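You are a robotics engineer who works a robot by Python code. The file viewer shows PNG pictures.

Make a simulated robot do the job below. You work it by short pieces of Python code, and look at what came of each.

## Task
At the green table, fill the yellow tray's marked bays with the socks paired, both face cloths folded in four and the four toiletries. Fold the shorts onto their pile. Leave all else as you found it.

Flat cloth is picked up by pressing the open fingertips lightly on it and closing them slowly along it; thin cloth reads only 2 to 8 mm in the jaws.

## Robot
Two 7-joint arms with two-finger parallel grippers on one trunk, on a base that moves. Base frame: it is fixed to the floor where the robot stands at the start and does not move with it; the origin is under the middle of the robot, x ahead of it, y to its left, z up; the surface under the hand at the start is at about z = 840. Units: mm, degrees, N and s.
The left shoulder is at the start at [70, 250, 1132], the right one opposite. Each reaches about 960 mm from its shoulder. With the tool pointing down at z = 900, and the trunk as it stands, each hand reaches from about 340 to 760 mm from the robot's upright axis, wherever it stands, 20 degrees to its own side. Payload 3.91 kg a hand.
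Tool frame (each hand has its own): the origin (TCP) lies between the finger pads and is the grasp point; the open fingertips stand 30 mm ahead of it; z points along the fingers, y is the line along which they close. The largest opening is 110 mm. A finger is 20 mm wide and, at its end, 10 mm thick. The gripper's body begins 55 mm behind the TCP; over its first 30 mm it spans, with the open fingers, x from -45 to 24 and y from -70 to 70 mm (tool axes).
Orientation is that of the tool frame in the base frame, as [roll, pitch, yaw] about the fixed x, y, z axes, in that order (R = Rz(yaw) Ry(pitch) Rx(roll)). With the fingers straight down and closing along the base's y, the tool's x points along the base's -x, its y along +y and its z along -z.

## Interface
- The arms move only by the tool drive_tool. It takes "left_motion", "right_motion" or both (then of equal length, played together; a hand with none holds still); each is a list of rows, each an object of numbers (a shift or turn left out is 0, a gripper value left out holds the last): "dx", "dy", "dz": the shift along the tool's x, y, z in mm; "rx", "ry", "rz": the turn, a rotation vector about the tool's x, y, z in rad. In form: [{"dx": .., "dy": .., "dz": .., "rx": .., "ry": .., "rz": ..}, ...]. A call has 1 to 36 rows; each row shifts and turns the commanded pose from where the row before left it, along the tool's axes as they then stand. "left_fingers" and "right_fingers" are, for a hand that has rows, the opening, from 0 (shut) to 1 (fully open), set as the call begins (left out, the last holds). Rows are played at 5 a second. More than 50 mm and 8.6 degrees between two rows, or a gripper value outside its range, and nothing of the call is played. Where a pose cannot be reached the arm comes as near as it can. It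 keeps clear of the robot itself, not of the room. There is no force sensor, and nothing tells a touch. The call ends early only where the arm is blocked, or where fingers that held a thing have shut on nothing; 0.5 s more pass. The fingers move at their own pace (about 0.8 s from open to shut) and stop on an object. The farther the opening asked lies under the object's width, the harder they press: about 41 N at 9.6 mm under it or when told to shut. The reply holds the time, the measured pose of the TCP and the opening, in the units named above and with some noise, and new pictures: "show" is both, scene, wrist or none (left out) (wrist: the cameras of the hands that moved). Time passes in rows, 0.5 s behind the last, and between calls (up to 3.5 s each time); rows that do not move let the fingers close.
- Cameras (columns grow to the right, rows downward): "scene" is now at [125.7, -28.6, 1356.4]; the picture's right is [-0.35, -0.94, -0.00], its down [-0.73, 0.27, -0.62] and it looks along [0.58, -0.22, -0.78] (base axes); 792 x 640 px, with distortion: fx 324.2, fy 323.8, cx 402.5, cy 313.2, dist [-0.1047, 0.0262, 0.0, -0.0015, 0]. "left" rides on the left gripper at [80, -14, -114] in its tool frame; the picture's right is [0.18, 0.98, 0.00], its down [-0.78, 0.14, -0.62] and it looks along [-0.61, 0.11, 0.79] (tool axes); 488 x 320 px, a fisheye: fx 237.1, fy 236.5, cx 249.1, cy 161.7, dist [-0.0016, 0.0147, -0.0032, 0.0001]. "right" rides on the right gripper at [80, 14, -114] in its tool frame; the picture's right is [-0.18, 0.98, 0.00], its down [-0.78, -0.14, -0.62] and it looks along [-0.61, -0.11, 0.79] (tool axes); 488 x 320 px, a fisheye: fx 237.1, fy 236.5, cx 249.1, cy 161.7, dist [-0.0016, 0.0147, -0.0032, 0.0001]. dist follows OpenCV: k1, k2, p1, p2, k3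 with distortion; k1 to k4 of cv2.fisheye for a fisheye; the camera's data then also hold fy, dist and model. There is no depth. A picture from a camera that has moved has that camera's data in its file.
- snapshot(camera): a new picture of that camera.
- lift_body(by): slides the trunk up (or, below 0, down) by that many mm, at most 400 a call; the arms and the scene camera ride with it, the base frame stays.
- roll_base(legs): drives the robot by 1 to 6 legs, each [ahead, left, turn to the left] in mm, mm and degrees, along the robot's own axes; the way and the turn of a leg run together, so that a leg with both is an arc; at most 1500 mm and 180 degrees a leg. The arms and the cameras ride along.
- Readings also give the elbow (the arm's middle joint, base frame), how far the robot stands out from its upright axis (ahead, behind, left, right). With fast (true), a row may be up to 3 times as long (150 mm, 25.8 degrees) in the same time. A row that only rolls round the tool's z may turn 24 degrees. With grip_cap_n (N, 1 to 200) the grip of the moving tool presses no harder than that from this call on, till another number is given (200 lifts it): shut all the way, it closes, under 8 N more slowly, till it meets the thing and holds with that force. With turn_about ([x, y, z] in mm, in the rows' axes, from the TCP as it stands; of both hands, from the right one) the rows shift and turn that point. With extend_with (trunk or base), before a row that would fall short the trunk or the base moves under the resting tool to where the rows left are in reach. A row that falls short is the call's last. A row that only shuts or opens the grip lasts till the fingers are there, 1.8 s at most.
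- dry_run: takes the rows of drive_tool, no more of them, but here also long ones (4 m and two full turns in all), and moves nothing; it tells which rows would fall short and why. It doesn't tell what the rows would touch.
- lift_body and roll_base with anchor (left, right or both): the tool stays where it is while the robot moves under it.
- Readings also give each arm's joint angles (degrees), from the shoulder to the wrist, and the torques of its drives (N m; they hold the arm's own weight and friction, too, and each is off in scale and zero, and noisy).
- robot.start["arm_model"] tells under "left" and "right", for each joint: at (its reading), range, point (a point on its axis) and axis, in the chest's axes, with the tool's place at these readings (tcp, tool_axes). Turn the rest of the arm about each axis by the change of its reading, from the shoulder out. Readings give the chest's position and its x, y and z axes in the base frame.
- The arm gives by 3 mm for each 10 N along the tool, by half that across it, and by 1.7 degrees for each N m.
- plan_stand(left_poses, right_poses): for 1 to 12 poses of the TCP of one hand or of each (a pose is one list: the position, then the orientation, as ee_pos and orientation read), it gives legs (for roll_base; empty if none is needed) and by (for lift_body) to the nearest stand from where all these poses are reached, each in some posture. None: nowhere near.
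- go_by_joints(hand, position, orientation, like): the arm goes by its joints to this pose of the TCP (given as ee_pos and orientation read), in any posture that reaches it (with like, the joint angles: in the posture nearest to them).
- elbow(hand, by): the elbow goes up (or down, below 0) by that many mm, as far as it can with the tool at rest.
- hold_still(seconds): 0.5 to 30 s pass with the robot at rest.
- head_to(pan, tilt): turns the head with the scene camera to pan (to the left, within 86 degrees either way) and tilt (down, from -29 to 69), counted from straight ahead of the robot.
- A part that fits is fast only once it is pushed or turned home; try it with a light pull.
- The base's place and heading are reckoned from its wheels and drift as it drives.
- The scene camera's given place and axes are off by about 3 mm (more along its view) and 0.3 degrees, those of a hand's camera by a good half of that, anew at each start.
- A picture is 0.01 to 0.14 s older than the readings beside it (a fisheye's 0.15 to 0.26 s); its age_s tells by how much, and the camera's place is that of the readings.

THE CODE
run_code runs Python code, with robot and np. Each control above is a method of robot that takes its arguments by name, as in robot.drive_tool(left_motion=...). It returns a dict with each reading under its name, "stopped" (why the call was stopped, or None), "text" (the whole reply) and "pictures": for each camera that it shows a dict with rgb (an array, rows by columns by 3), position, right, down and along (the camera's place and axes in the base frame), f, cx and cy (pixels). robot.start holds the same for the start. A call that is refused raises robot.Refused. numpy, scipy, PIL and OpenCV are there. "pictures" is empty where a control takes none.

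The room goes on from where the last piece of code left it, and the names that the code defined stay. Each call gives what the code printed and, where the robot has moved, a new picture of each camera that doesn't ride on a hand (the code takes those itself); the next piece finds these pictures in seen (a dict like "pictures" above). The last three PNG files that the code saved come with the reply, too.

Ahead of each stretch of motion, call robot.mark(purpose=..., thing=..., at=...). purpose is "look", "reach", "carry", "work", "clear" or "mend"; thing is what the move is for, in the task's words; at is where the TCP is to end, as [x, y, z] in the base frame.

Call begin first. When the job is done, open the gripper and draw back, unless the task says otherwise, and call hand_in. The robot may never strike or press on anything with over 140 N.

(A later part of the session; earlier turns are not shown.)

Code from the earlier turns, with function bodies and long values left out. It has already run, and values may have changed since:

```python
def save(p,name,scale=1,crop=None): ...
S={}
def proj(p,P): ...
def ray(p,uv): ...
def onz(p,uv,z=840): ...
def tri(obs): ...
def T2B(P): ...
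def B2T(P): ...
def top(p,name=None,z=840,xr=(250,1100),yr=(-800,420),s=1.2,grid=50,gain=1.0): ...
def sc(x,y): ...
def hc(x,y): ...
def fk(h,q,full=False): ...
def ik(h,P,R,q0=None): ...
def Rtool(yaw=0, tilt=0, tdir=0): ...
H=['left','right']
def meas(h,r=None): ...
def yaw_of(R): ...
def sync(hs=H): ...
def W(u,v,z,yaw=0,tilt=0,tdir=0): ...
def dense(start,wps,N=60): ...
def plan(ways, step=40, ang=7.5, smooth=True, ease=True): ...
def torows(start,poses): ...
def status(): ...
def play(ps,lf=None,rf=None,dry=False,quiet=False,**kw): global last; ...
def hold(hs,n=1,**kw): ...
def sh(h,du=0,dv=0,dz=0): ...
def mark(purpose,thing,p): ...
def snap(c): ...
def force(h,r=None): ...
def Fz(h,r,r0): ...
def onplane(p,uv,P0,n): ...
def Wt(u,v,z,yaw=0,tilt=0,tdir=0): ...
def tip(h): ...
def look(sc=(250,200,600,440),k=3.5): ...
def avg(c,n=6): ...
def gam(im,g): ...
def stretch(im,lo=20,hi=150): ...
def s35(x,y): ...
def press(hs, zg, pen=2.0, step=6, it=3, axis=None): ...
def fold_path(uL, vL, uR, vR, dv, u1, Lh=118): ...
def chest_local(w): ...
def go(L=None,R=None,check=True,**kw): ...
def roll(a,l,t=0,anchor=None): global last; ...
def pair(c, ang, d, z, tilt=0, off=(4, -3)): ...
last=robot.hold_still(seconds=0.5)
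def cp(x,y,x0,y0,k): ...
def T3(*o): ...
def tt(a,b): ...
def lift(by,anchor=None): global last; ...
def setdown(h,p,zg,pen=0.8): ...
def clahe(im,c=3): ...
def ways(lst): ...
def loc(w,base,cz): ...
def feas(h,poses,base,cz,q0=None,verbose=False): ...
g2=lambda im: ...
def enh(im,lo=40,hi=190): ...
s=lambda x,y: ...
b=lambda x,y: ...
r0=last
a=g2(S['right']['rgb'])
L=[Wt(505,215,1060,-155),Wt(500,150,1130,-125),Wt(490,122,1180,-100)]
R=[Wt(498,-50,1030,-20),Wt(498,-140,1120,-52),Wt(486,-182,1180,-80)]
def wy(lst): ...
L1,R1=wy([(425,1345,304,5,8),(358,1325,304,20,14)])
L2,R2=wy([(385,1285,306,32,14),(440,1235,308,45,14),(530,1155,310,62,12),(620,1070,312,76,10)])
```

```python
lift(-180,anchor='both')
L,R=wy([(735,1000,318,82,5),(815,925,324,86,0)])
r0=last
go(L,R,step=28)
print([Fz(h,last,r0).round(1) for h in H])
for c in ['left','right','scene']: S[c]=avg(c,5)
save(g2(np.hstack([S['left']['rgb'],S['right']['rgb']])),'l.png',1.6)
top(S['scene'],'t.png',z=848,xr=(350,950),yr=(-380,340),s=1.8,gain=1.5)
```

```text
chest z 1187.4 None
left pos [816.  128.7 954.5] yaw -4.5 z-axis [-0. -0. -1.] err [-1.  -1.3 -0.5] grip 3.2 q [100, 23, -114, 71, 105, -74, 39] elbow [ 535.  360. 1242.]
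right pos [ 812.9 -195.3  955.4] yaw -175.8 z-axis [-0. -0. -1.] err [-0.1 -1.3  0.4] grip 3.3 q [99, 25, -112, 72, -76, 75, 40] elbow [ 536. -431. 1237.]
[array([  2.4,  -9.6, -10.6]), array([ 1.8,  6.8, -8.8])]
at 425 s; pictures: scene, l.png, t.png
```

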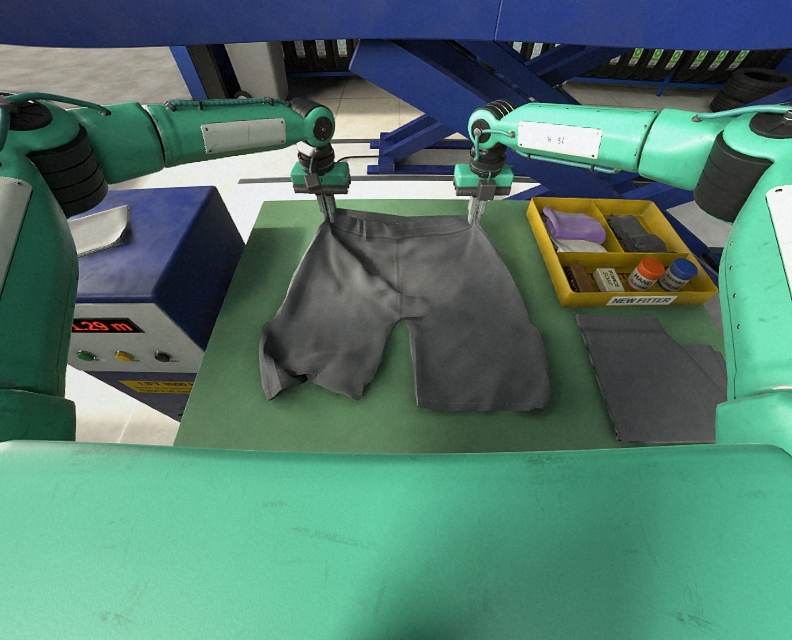

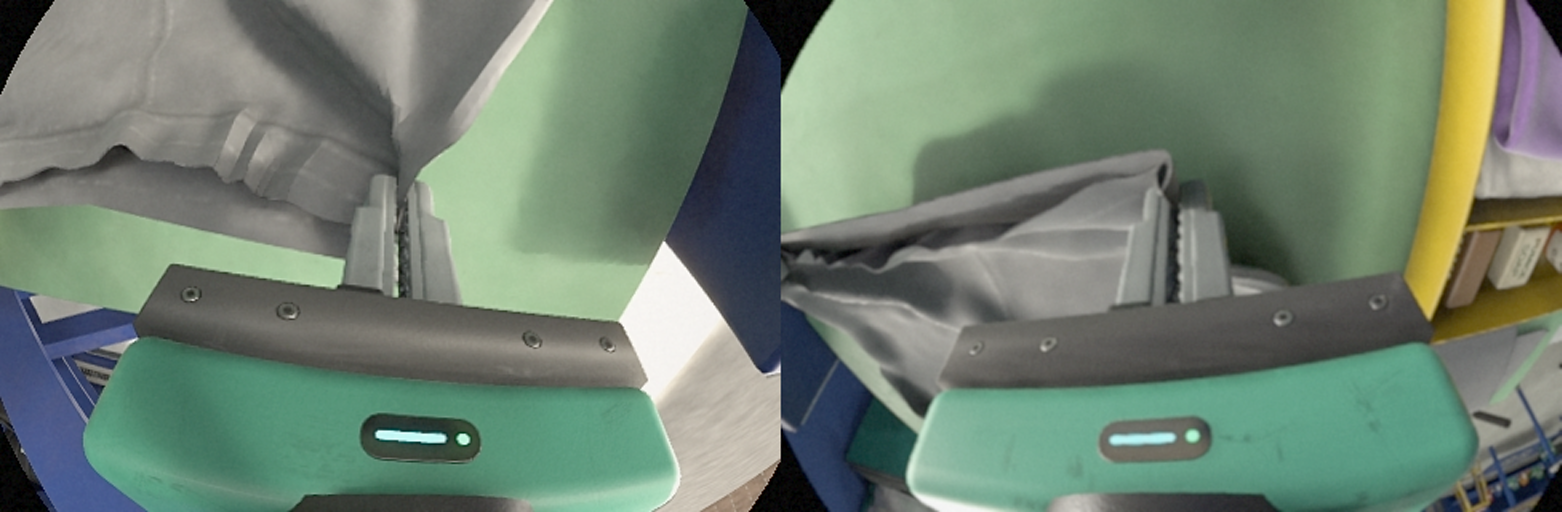

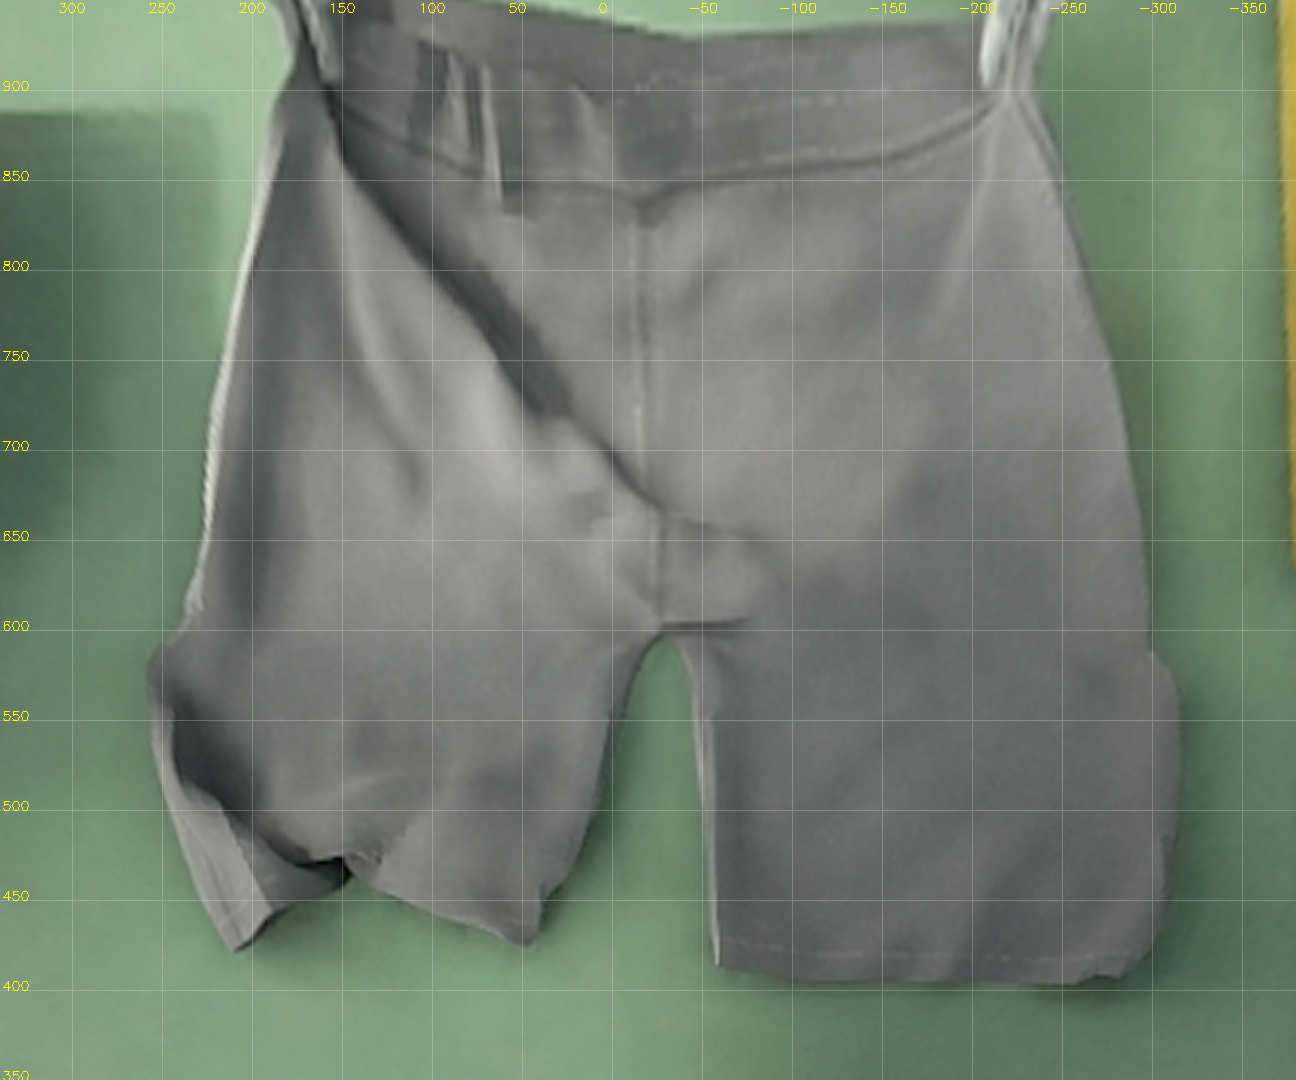

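```python
L,R=wy([(842,880,326,88,0),(852,851,326,90,0)])
go(L,R,step=22,quiet=True)
mark('clear','shorts',[850,-32,930])
hold(H,2,lf=22,rf=22,quiet=True)
L,R=wy([(852,853,356,90,0),(850,880,380,90,0),(820,940,400,88,0)])
go(L,R,step=25,quiet=True)
S['scene']=avg('scene',10); A6=dict(S)
top(S['scene'],'t.png',z=848,xr=(350,950),yr=(-380,340),s=1.8,gain=1.5)
save(stretch(S['scene']['rgb'],15,120),'s.png',8,(250,305,410,415))
```

```text
at 430 s; pictures: scene, t.png, s.png
```

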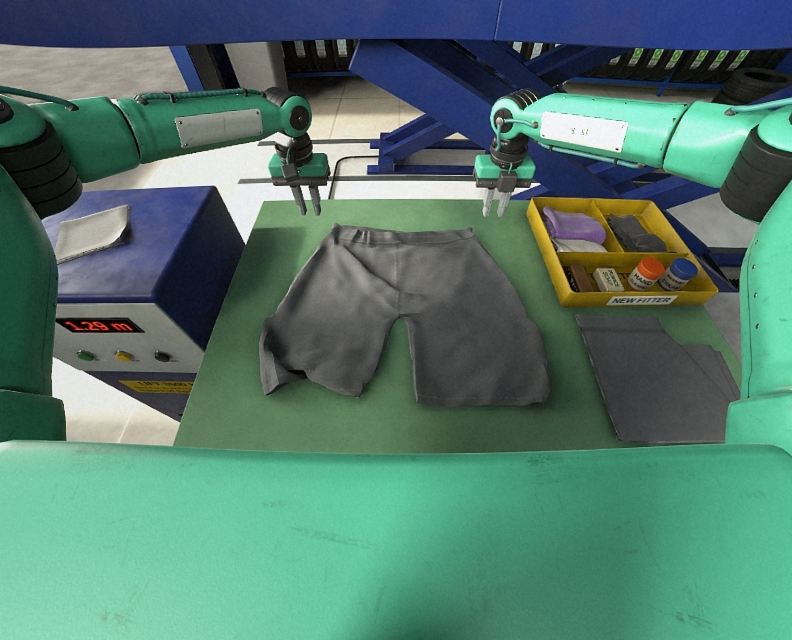

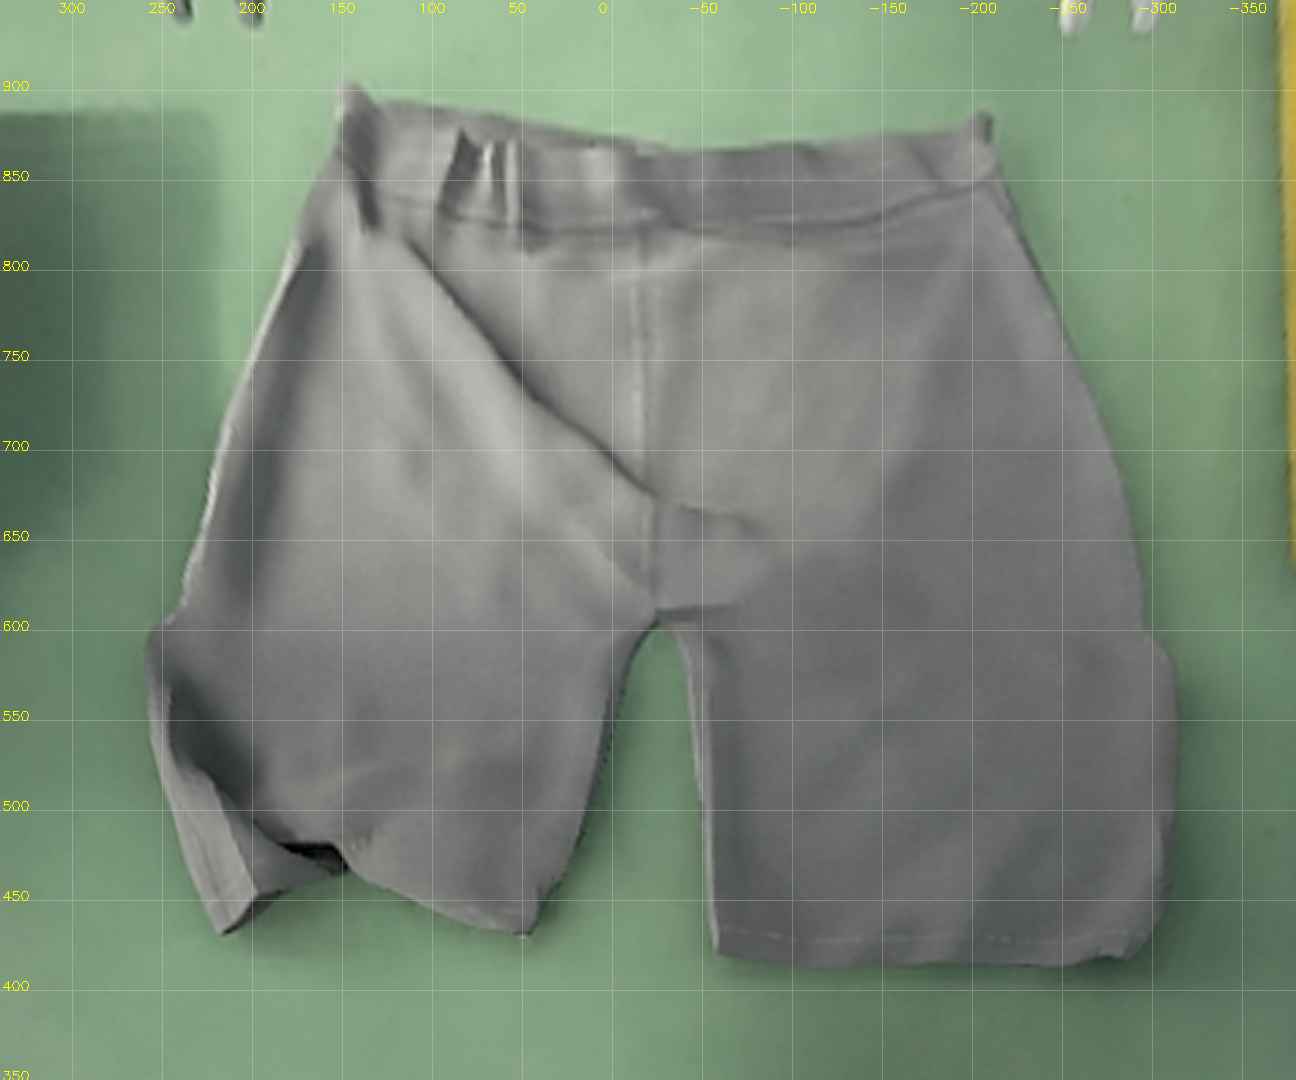

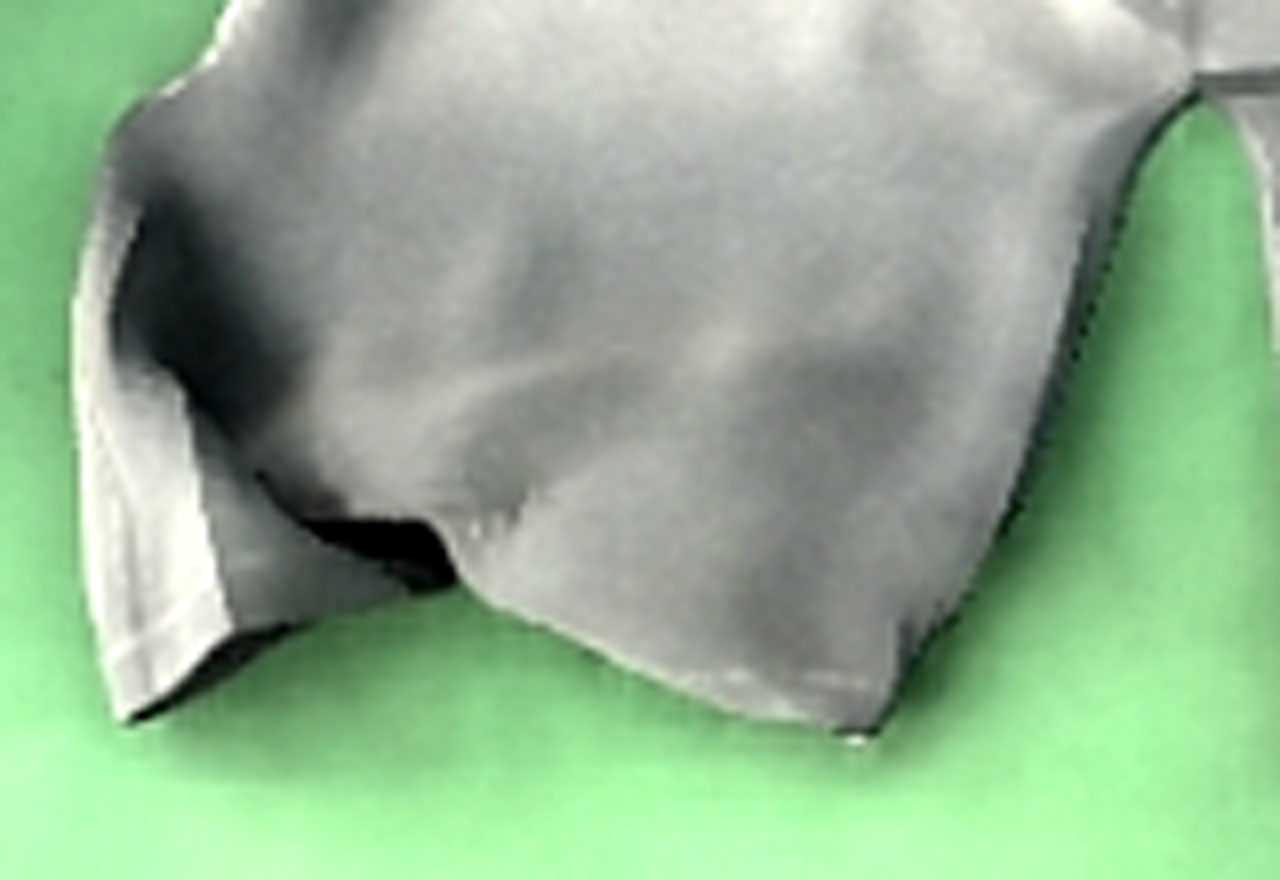

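```python
L=[Wt(640,215,955,-4,8,-110),Wt(462,222,925,-8,17,-118)]
R=[Wt(640,-90,960,-184),Wt(452,52,920,-190)]
if go(L,R,dry=True):
    mark('mend','shorts: corners of the left hem',[452,130,880])
    go(L,R,lf=56,rf=46,step=40)
    for c in ['left','right']: S[c]=avg(c,8)
    save(np.hstack([stretch(S['left']['rgb'][20:220,130:330],20,170),stretch(S['right']['rgb'][20:220,130:330],20,170)]),'l.png',3.9)
    a=top(S['left'],z=858,xr=(380,580),yr=(110,310),s=3.5,grid=20,gain=1.5)
    b=top(S['right'],z=850,xr=(380,580),yr=(-80,140),s=3.5,grid=20,gain=1.6)
    save(np.hstack([a,b]),'t.png')
```

```text
13 rows: every row is in reach
left pos [466.  234.  953.5] yaw -7.4 z-axis [-0.14 -0.25 -0.96] err [-0.1  4.2 -0.2] grip 56.2 q [108, 71, -120, 135, 100, -68, 50] elbow [ 305.  591. 1223.]
right pos [452.5  50.4 947.3] yaw 170.0 z-axis [ 0.   -0.02 -1.  ] err [ 0.5 -1.6 -2.7] grip 46.3 q [107, 1, -111, 117, -83, 66, 122] elbow [ 552. -267. 1296.]
at 433 s; pictures: scene, l.png, t.png
```

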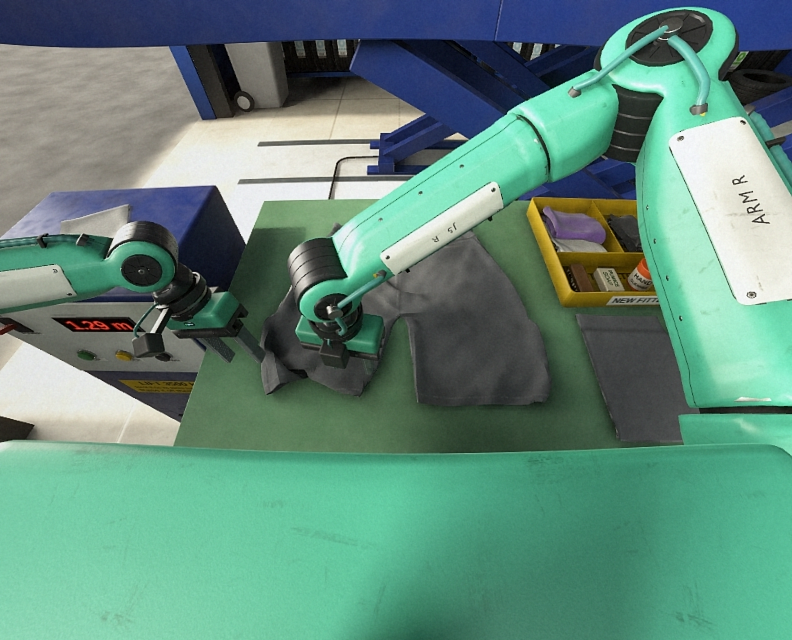

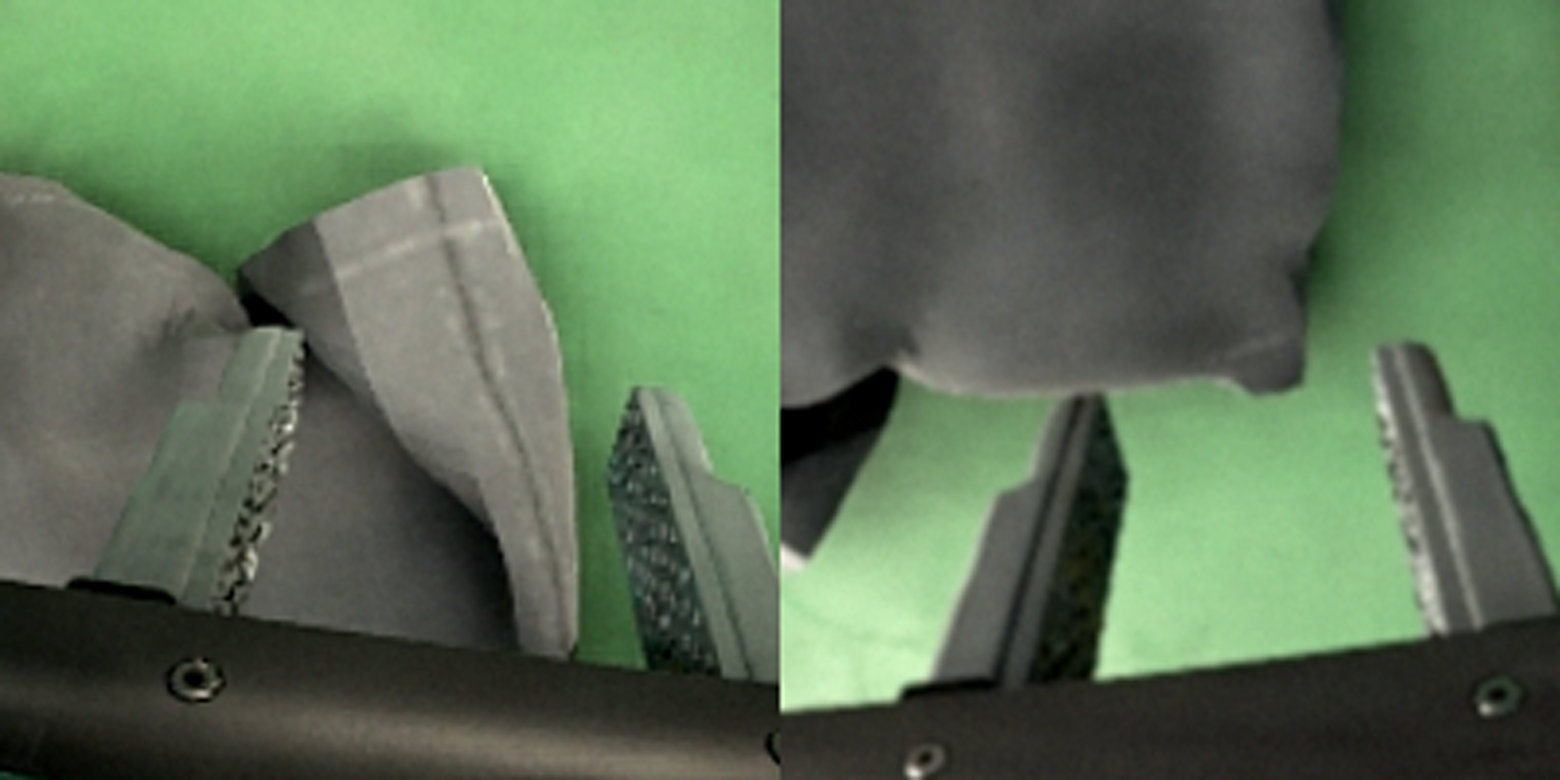

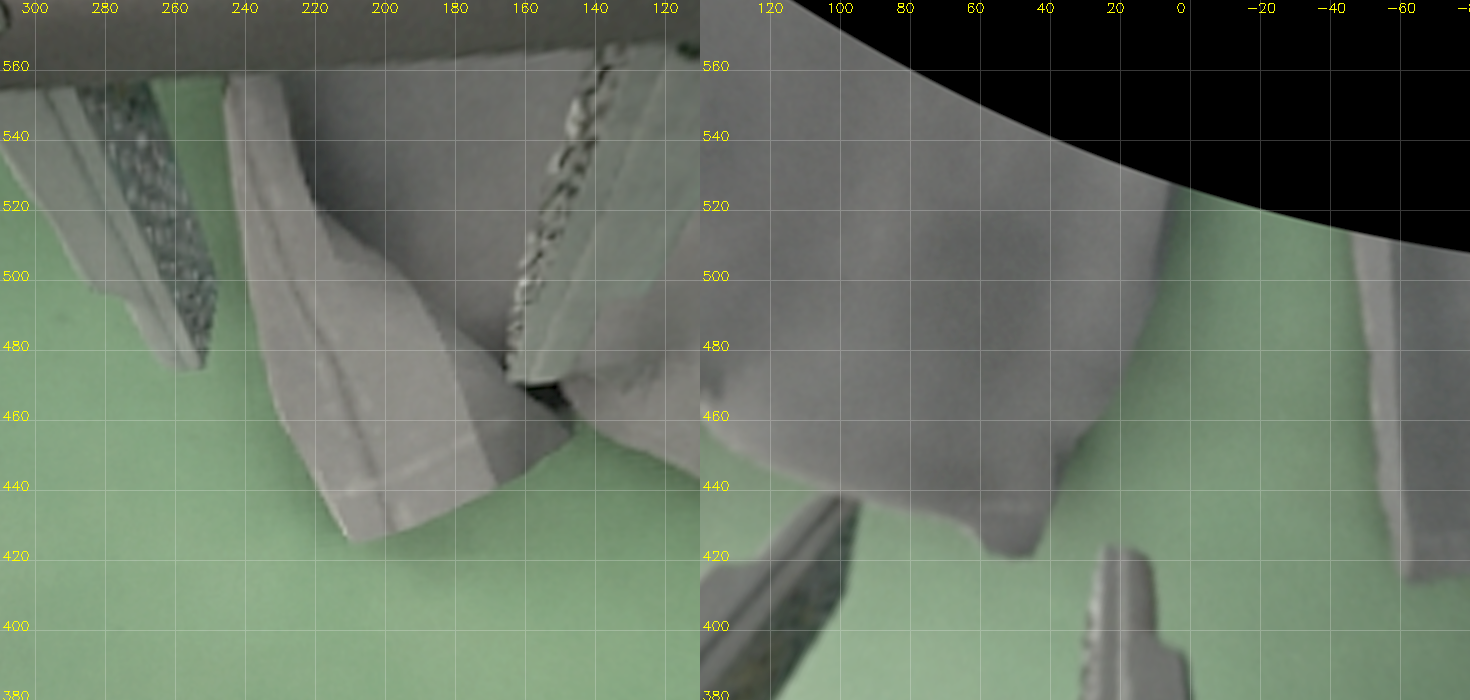

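```python
a=lambda x,y:np.array([130+(x+.5)/3.9-.5,20+(y+.5)/3.9-.5]); b=lambda x,y:a(x-780,y); s=lambda x,y:np.array([250+(x+.5)/8-.5,305+(y+.5)/8-.5])
for nm,o in [('outer corner',[(S['left'],a(482,168)),(A6['scene'],s(122,722))]),
             ('outer ridge',[(S['left'],a(315,220)),(A6['scene'],s(233,630))]),
             ('outer corner LR',[(S['left'],a(482,168)),(S['right'],b(790,568))]),
             ('outer ridge LR',[(S['left'],a(315,220)),(S['right'],b(808,556))]),
             ('inner corner',[(S['right'],b(1300,385)),(A6['scene'],s(878,735))])]:
    X,e=tri(o); print(nm,B2T(X).round(),e)
save(stretch(S['right']['rgb'][80:230,60:260],20,170),'l.png',5)
```

```text
outer corner [425. 212. 862.] [array([-0.2,  0.4]), array([-0.1,  0.2])]
outer ridge [437. 181. 887.] [array([-0.3,  0.9]), array([-0.2,  0.5])]
outer corner LR [424. 209. 856.] [array([-0.6, -1.4]), array([-1. , -0.6])]
outer ridge LR [437. 178. 881.] [array([0., 0.]), array([0., 0.])]
inner corner [426.  44. 861.] [array([ 0.8, -0.3]), array([-0.5,  0. ])]
at 433 s; pictures: l.png
```

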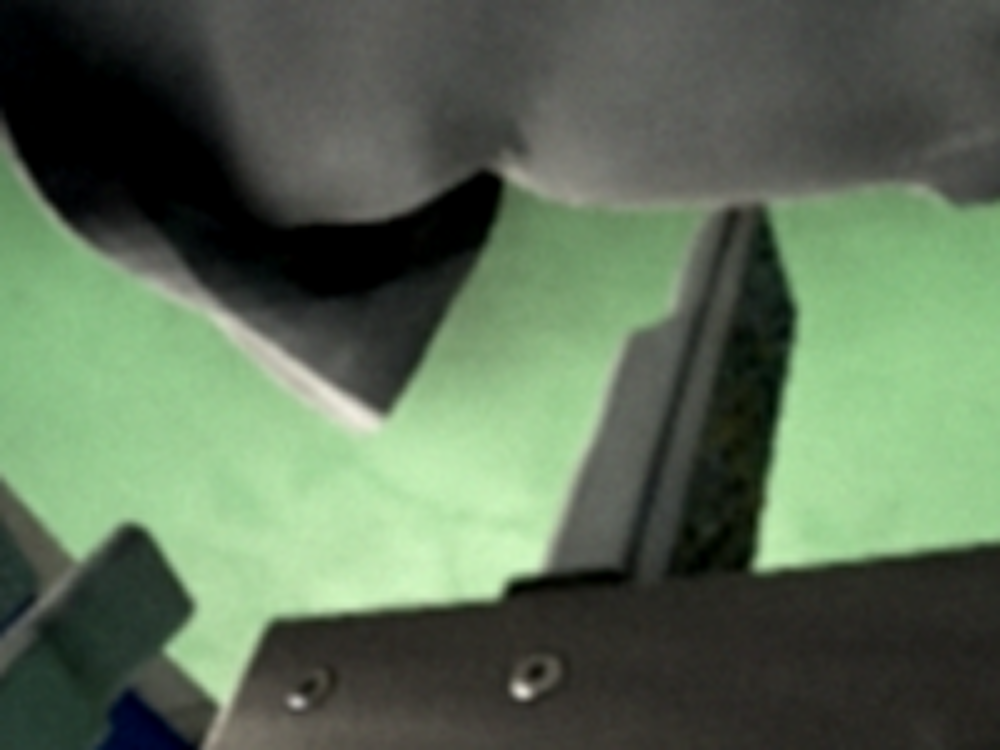

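```python
L=[Wt(451,208,892,-12,17,-112),Wt(447,199,852,-14,17,-110)]
R=[Wt(452,55,885,-190),Wt(452,56,847,-190)]
r0=last
go(L,R,lf=66,rf=50,step=25,quiet=True)
print([Fz(h,last,r0).round(1) for h in H])
for c in H: S[c]=avg(c,2)
a=np.hstack([S['left']['rgb'],S['right']['rgb']])
hold(H,1,lf=0,rf=0,grip_cap_n=7.5,quiet=True); hold(H,2,lf=0,rf=0,grip_cap_n=30,quiet=True); print(last['left_grip_width'],last['right_grip_width'])
mark('mend','shorts: pull the left hem straight',[440,100,900])
r0=last
go([Wt(444,205,875,-8,17,-110),Wt(440,205,885,0,17,-110)],[Wt(448,35,872,-186),Wt(440,10,885,-180)],step=18)
print([Fz(h,last,r0).round(1) for h in H])
for c in ['left','right','scene']: S[c]=avg(c,4)
save(g2(np.vstack([a,np.hstack([S['left']['rgb'],S['right']['rgb']])])),'l.png',1.6)
save(stretch(S['scene']['rgb'],15,130),'s.png',6,(230,290,440,430))
```

```text
[array([ 4. , -5.4, -6.4]), array([ 1. ,  2. , -0.6])]
2.8 4.2
left pos [441.1 212.3 912.7] yaw 0.2 z-axis [-0.11 -0.28 -0.95] err [-1.9 -0.9 -1. ] grip 5.3 q [101, 70, -122, 139, 90, -60, 63] elbow [ 315.  588. 1207.]
right pos [442.9  15.4 914. ] yaw 179.4 z-axis [ 0.    0.02 -1.  ] err [ 2.9  5.4 -1. ] grip 4.7 q [105, 4, -116, 122, -91, 61, 116] elbow [ 556. -293. 1282.]
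[array([ -3.5, -25.8,  -1.2]), array([ 3. , 27.1,  2.4])]
at 442 s; pictures: scene, l.png, s.png
```

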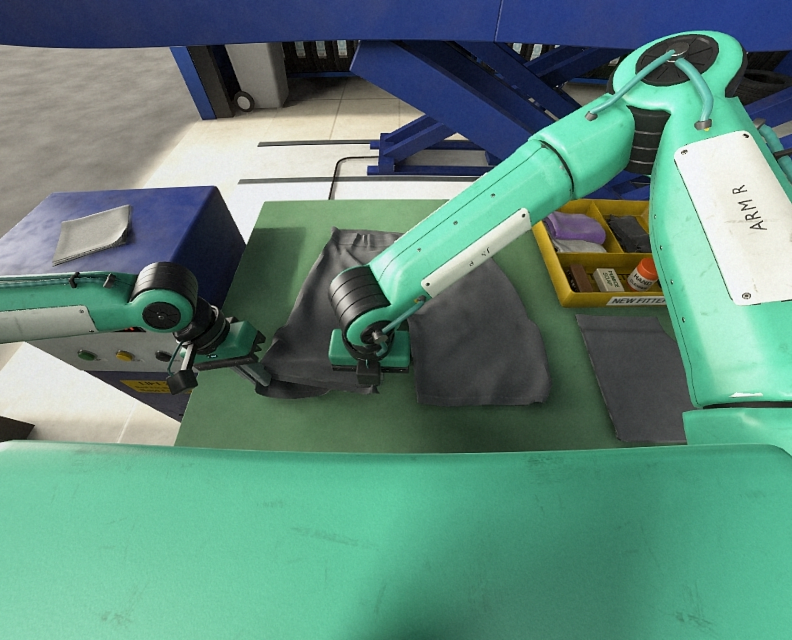

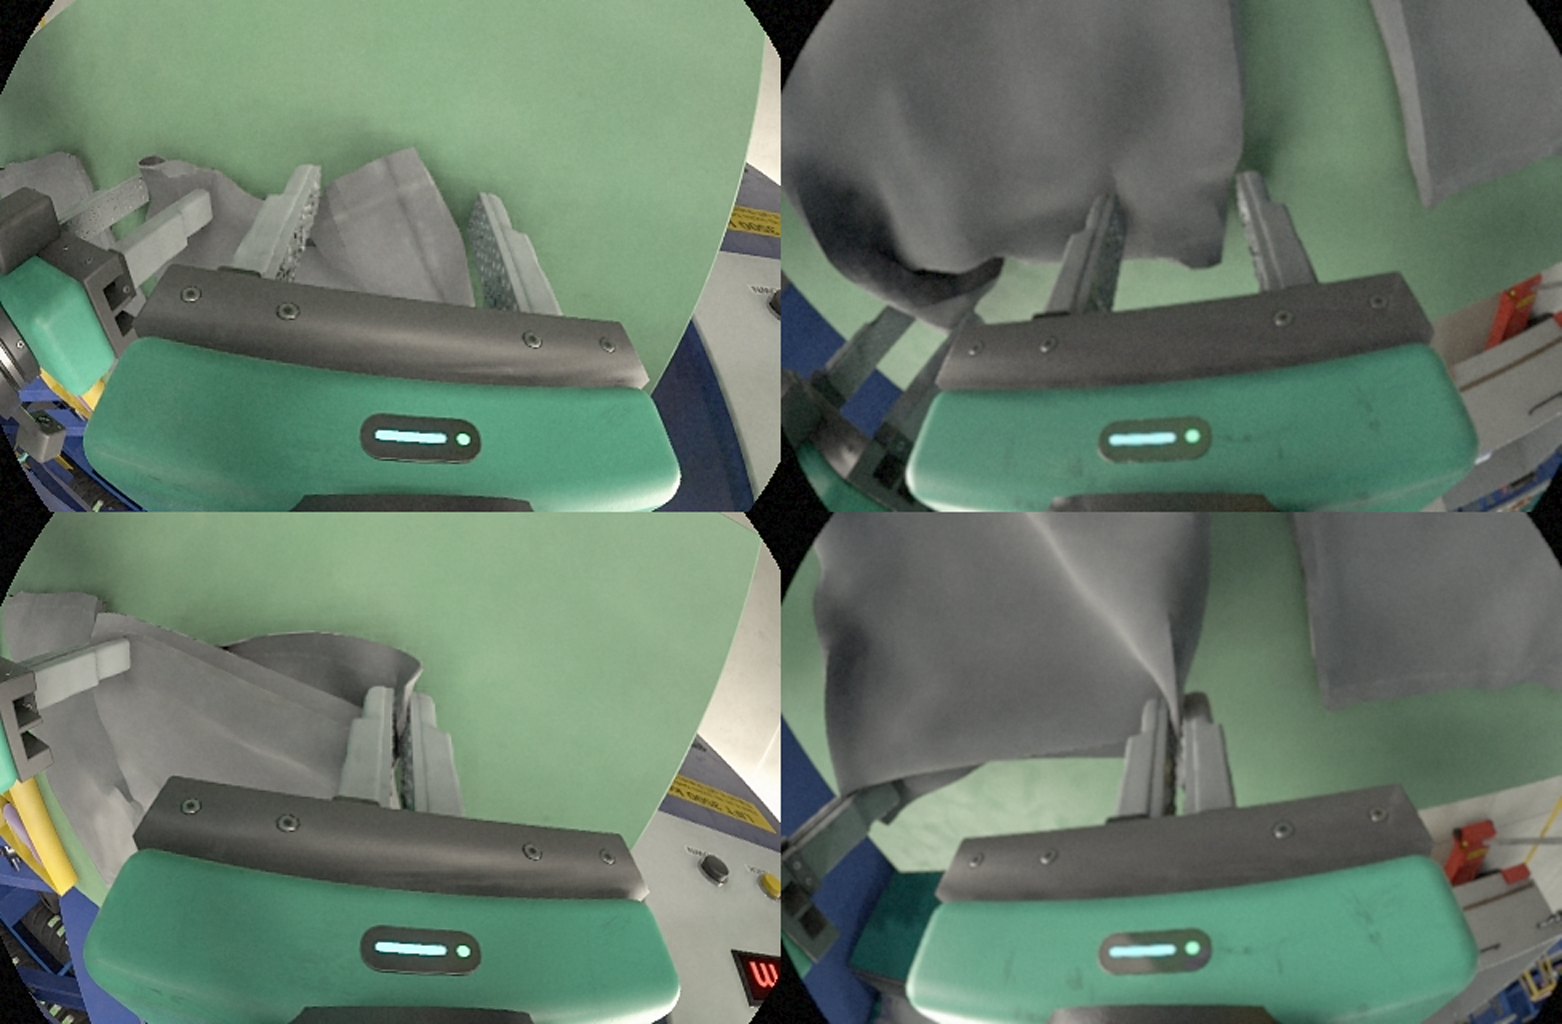

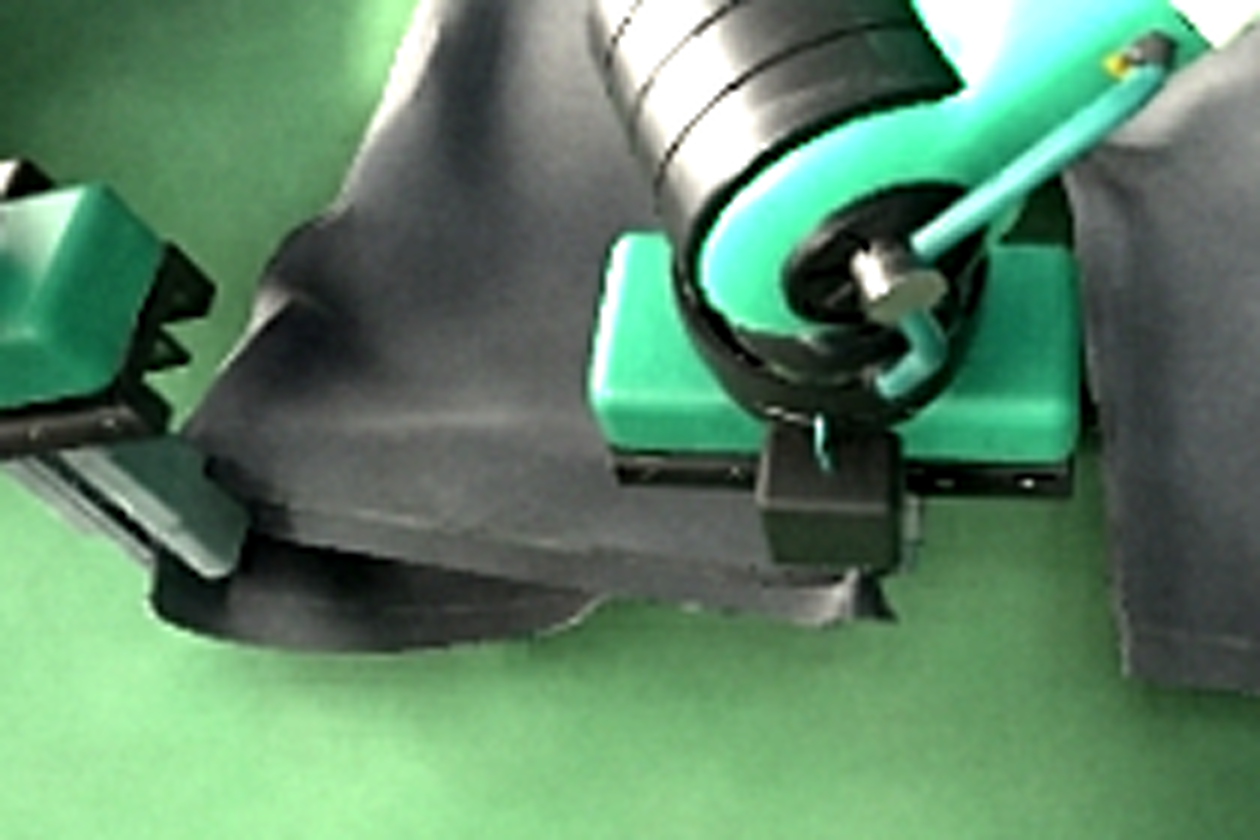

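```python
go([Wt(438,190,870,0,17,-110),Wt(436,182,850,0,17,-110)],[Wt(438,4,870,-180),Wt(437,-3,850,-180)],step=18,quiet=True)
mark('clear','shorts',[440,100,920])
hold(H,2,lf=20,rf=20,quiet=True)
go([Wt(436,200,853,0,17,-110),Wt(440,215,880,0,17,-110)],[Wt(437,-18,852,-180),Wt(440,-26,880,-180)],step=20,quiet=True)
mark('reach','shorts: centre line, for the lengthwise fold',[838,-26,872])
go([Wt(520,200,935,0,10,-110),Wt(720,70,950,0),Wt(838,-25,900,0)],[Wt(450,-36,905,-180),Wt(462,-42,910,-180),Wt(470,-44,905,-180)],lf=58,rf=100,step=40)
for c in ['left','right','scene']: S[c]=avg(c,5)
a=top(S['left'],z=846,xr=(740,940),yr=(-140,90),s=3.2,grid=20,gain=1.4)
b=top(S['right'],z=848,xr=(380,580),yr=(-150,80),s=3.2,grid=20,gain=1.6)
save(np.hstack([a,b]),'t.png')
top(S['scene'],'s.png',z=848,xr=(350,950),yr=(-380,340),s=1.7,gain=1.5)
```

```text
left pos [837.7 -20.1 928.2] yaw -0.1 z-axis [ 0.    0.01 -1.  ] err [-0.3  4.9 -1.8] grip 58.2 q [94, 3, -111, 52, 105, -76, 46] elbow [ 566.  223. 1204.]
right pos [470.7 -46.  932.5] yaw 179.8 z-axis [ 0.   -0.02 -1.  ] err [ 0.7 -2.  -2.5] grip 99.8 q [108, 14, -117, 126, -88, 62, 108] elbow [ 543. -360. 1302.]
at 454 s; pictures: scene, t.png, s.png
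```

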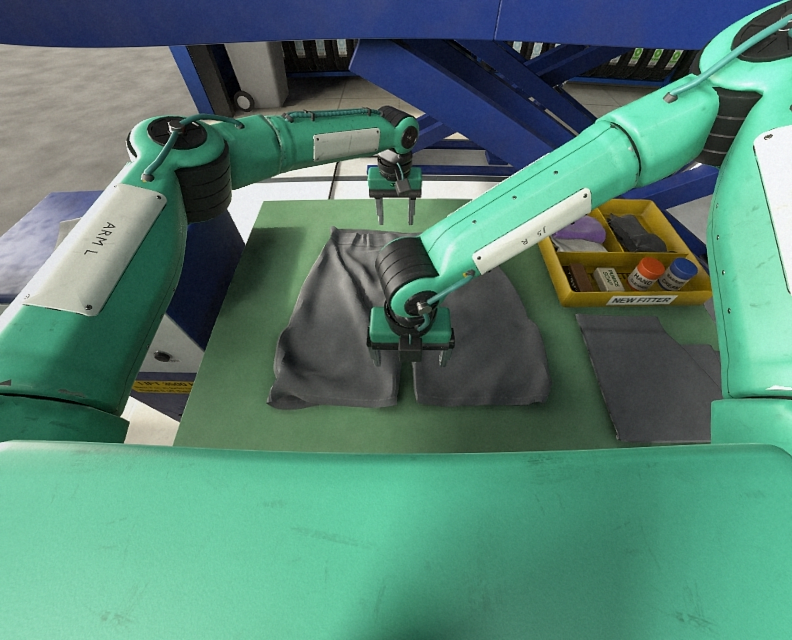

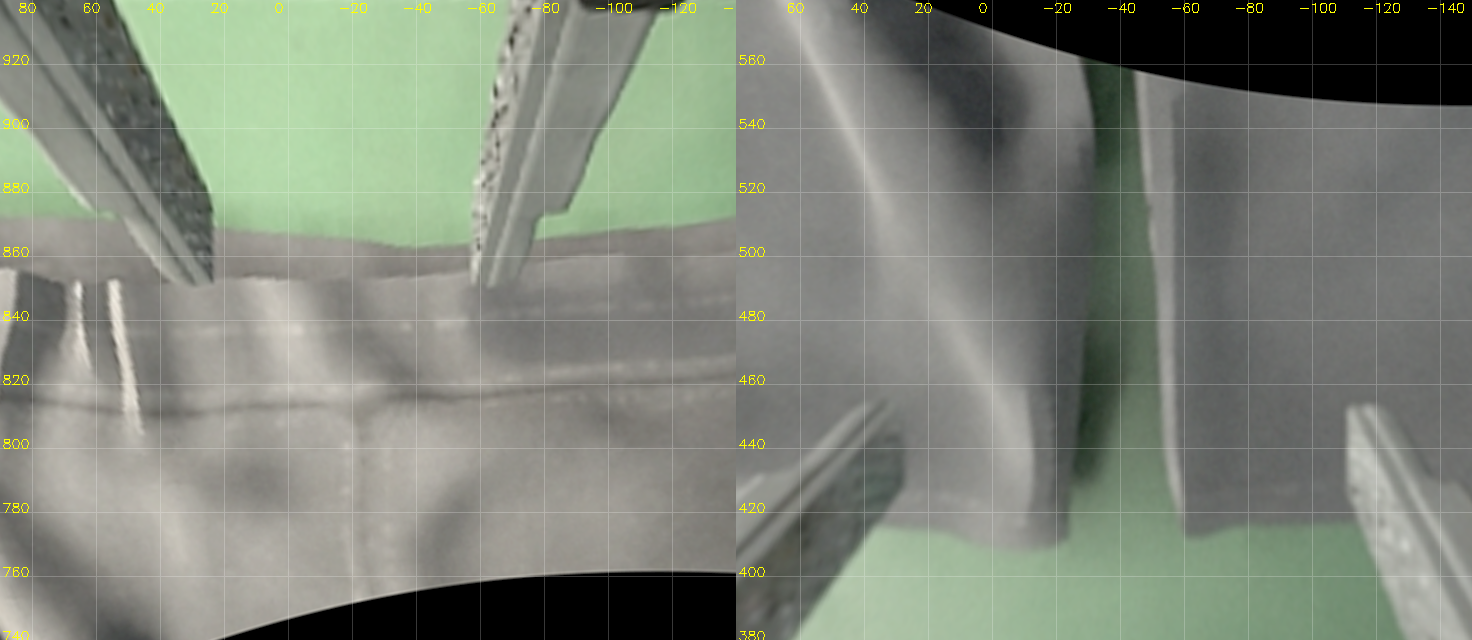

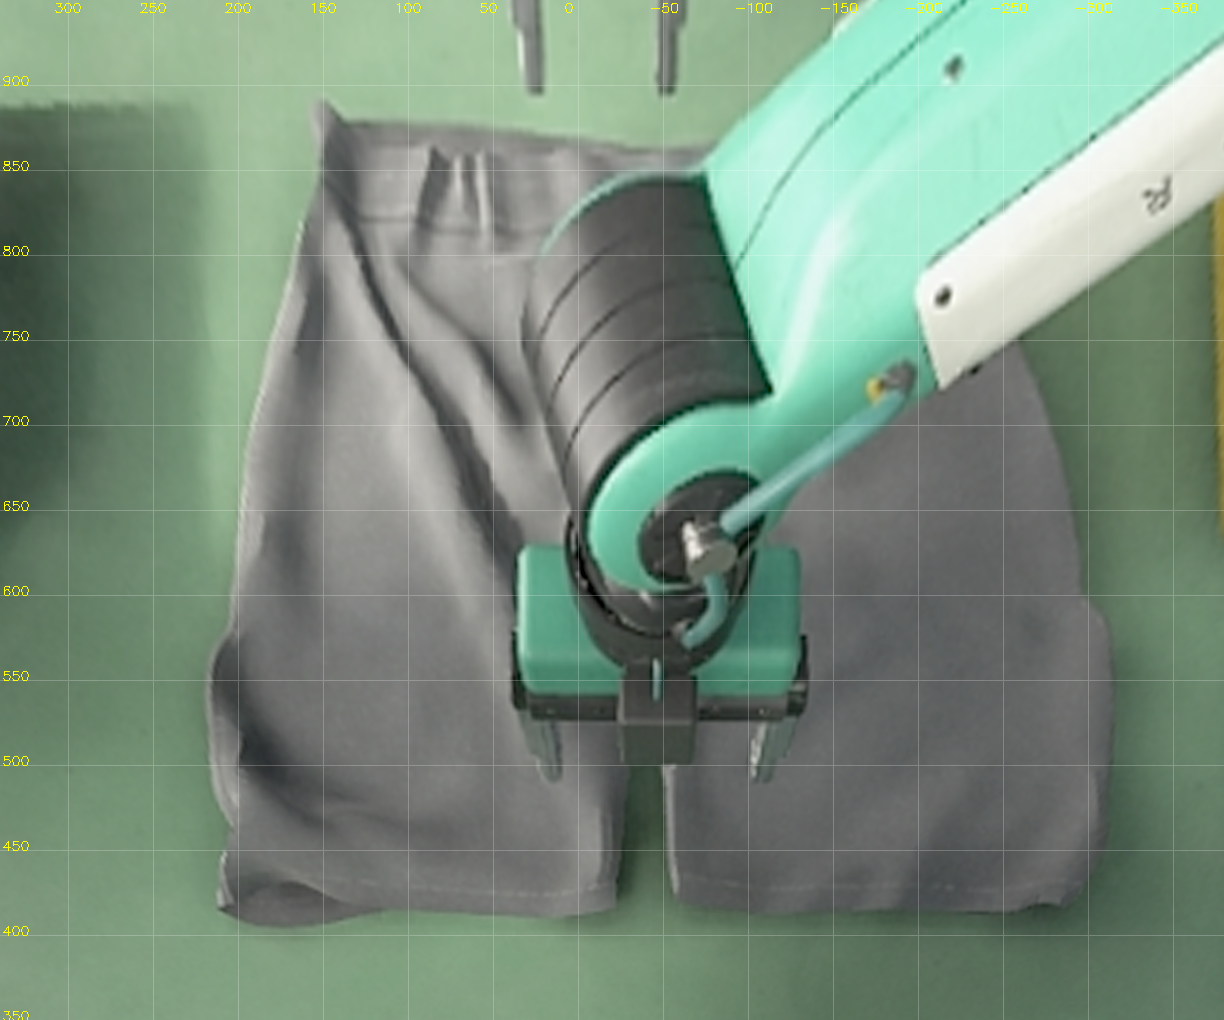

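```python
go([W(828,-33,884,0)],[W(462,-45,887,-180)],lf=62,rf=92,step=25,quiet=True)
press(H,{'left':871,'right':873},pen=2.4)
for c in H: S[c]=avg(c,2)
a=np.hstack([S['left']['rgb'],S['right']['rgb']])
hold(H,1,lf=0,rf=0,grip_cap_n=7.5,quiet=True); print(last['left_grip_width'],last['right_grip_width'])
hold(H,2,lf=0,rf=0,grip_cap_n=35,quiet=True); print(last['left_grip_width'],last['right_grip_width'])
mark('work','shorts: fold lengthwise',[800,-200,1170])
go([sh('left',0,-8,70)],[sh('right',0,-8,70)],step=25)
for c in ['left','right','scene']: S[c]=avg(c,3)
save(g2(np.vstack([a,np.hstack([S['left']['rgb'],S['right']['rgb']])])),'l.png',1.6)
save(stretch(S['scene']['rgb'],15,150),'s.png',4,(260,190,560,430))
```

```text
left z 871.3 defl 2.7 F 6.0
right z 872.3 defl 1.7 F 3.2
8.4 15.4
5.0 4.8
left pos [827.4 -37.  939.4] yaw 0.1 z-axis [-0.    0.01 -1.  ] err [-0.6  4.  -1.4] grip 5.0 q [94, 3, -110, 53, 105, -77, 48] elbow [ 565.  218. 1209.]
right pos [462.6 -55.7 940.9] yaw 179.7 z-axis [ 0.   -0.01 -1.  ] err [ 0.6 -2.7 -1.9] grip 4.7 q [110, 15, -118, 128, -87, 62, 108] elbow [ 538. -367. 1312.]
at 463 s; pictures: scene, l.png, s.png
```

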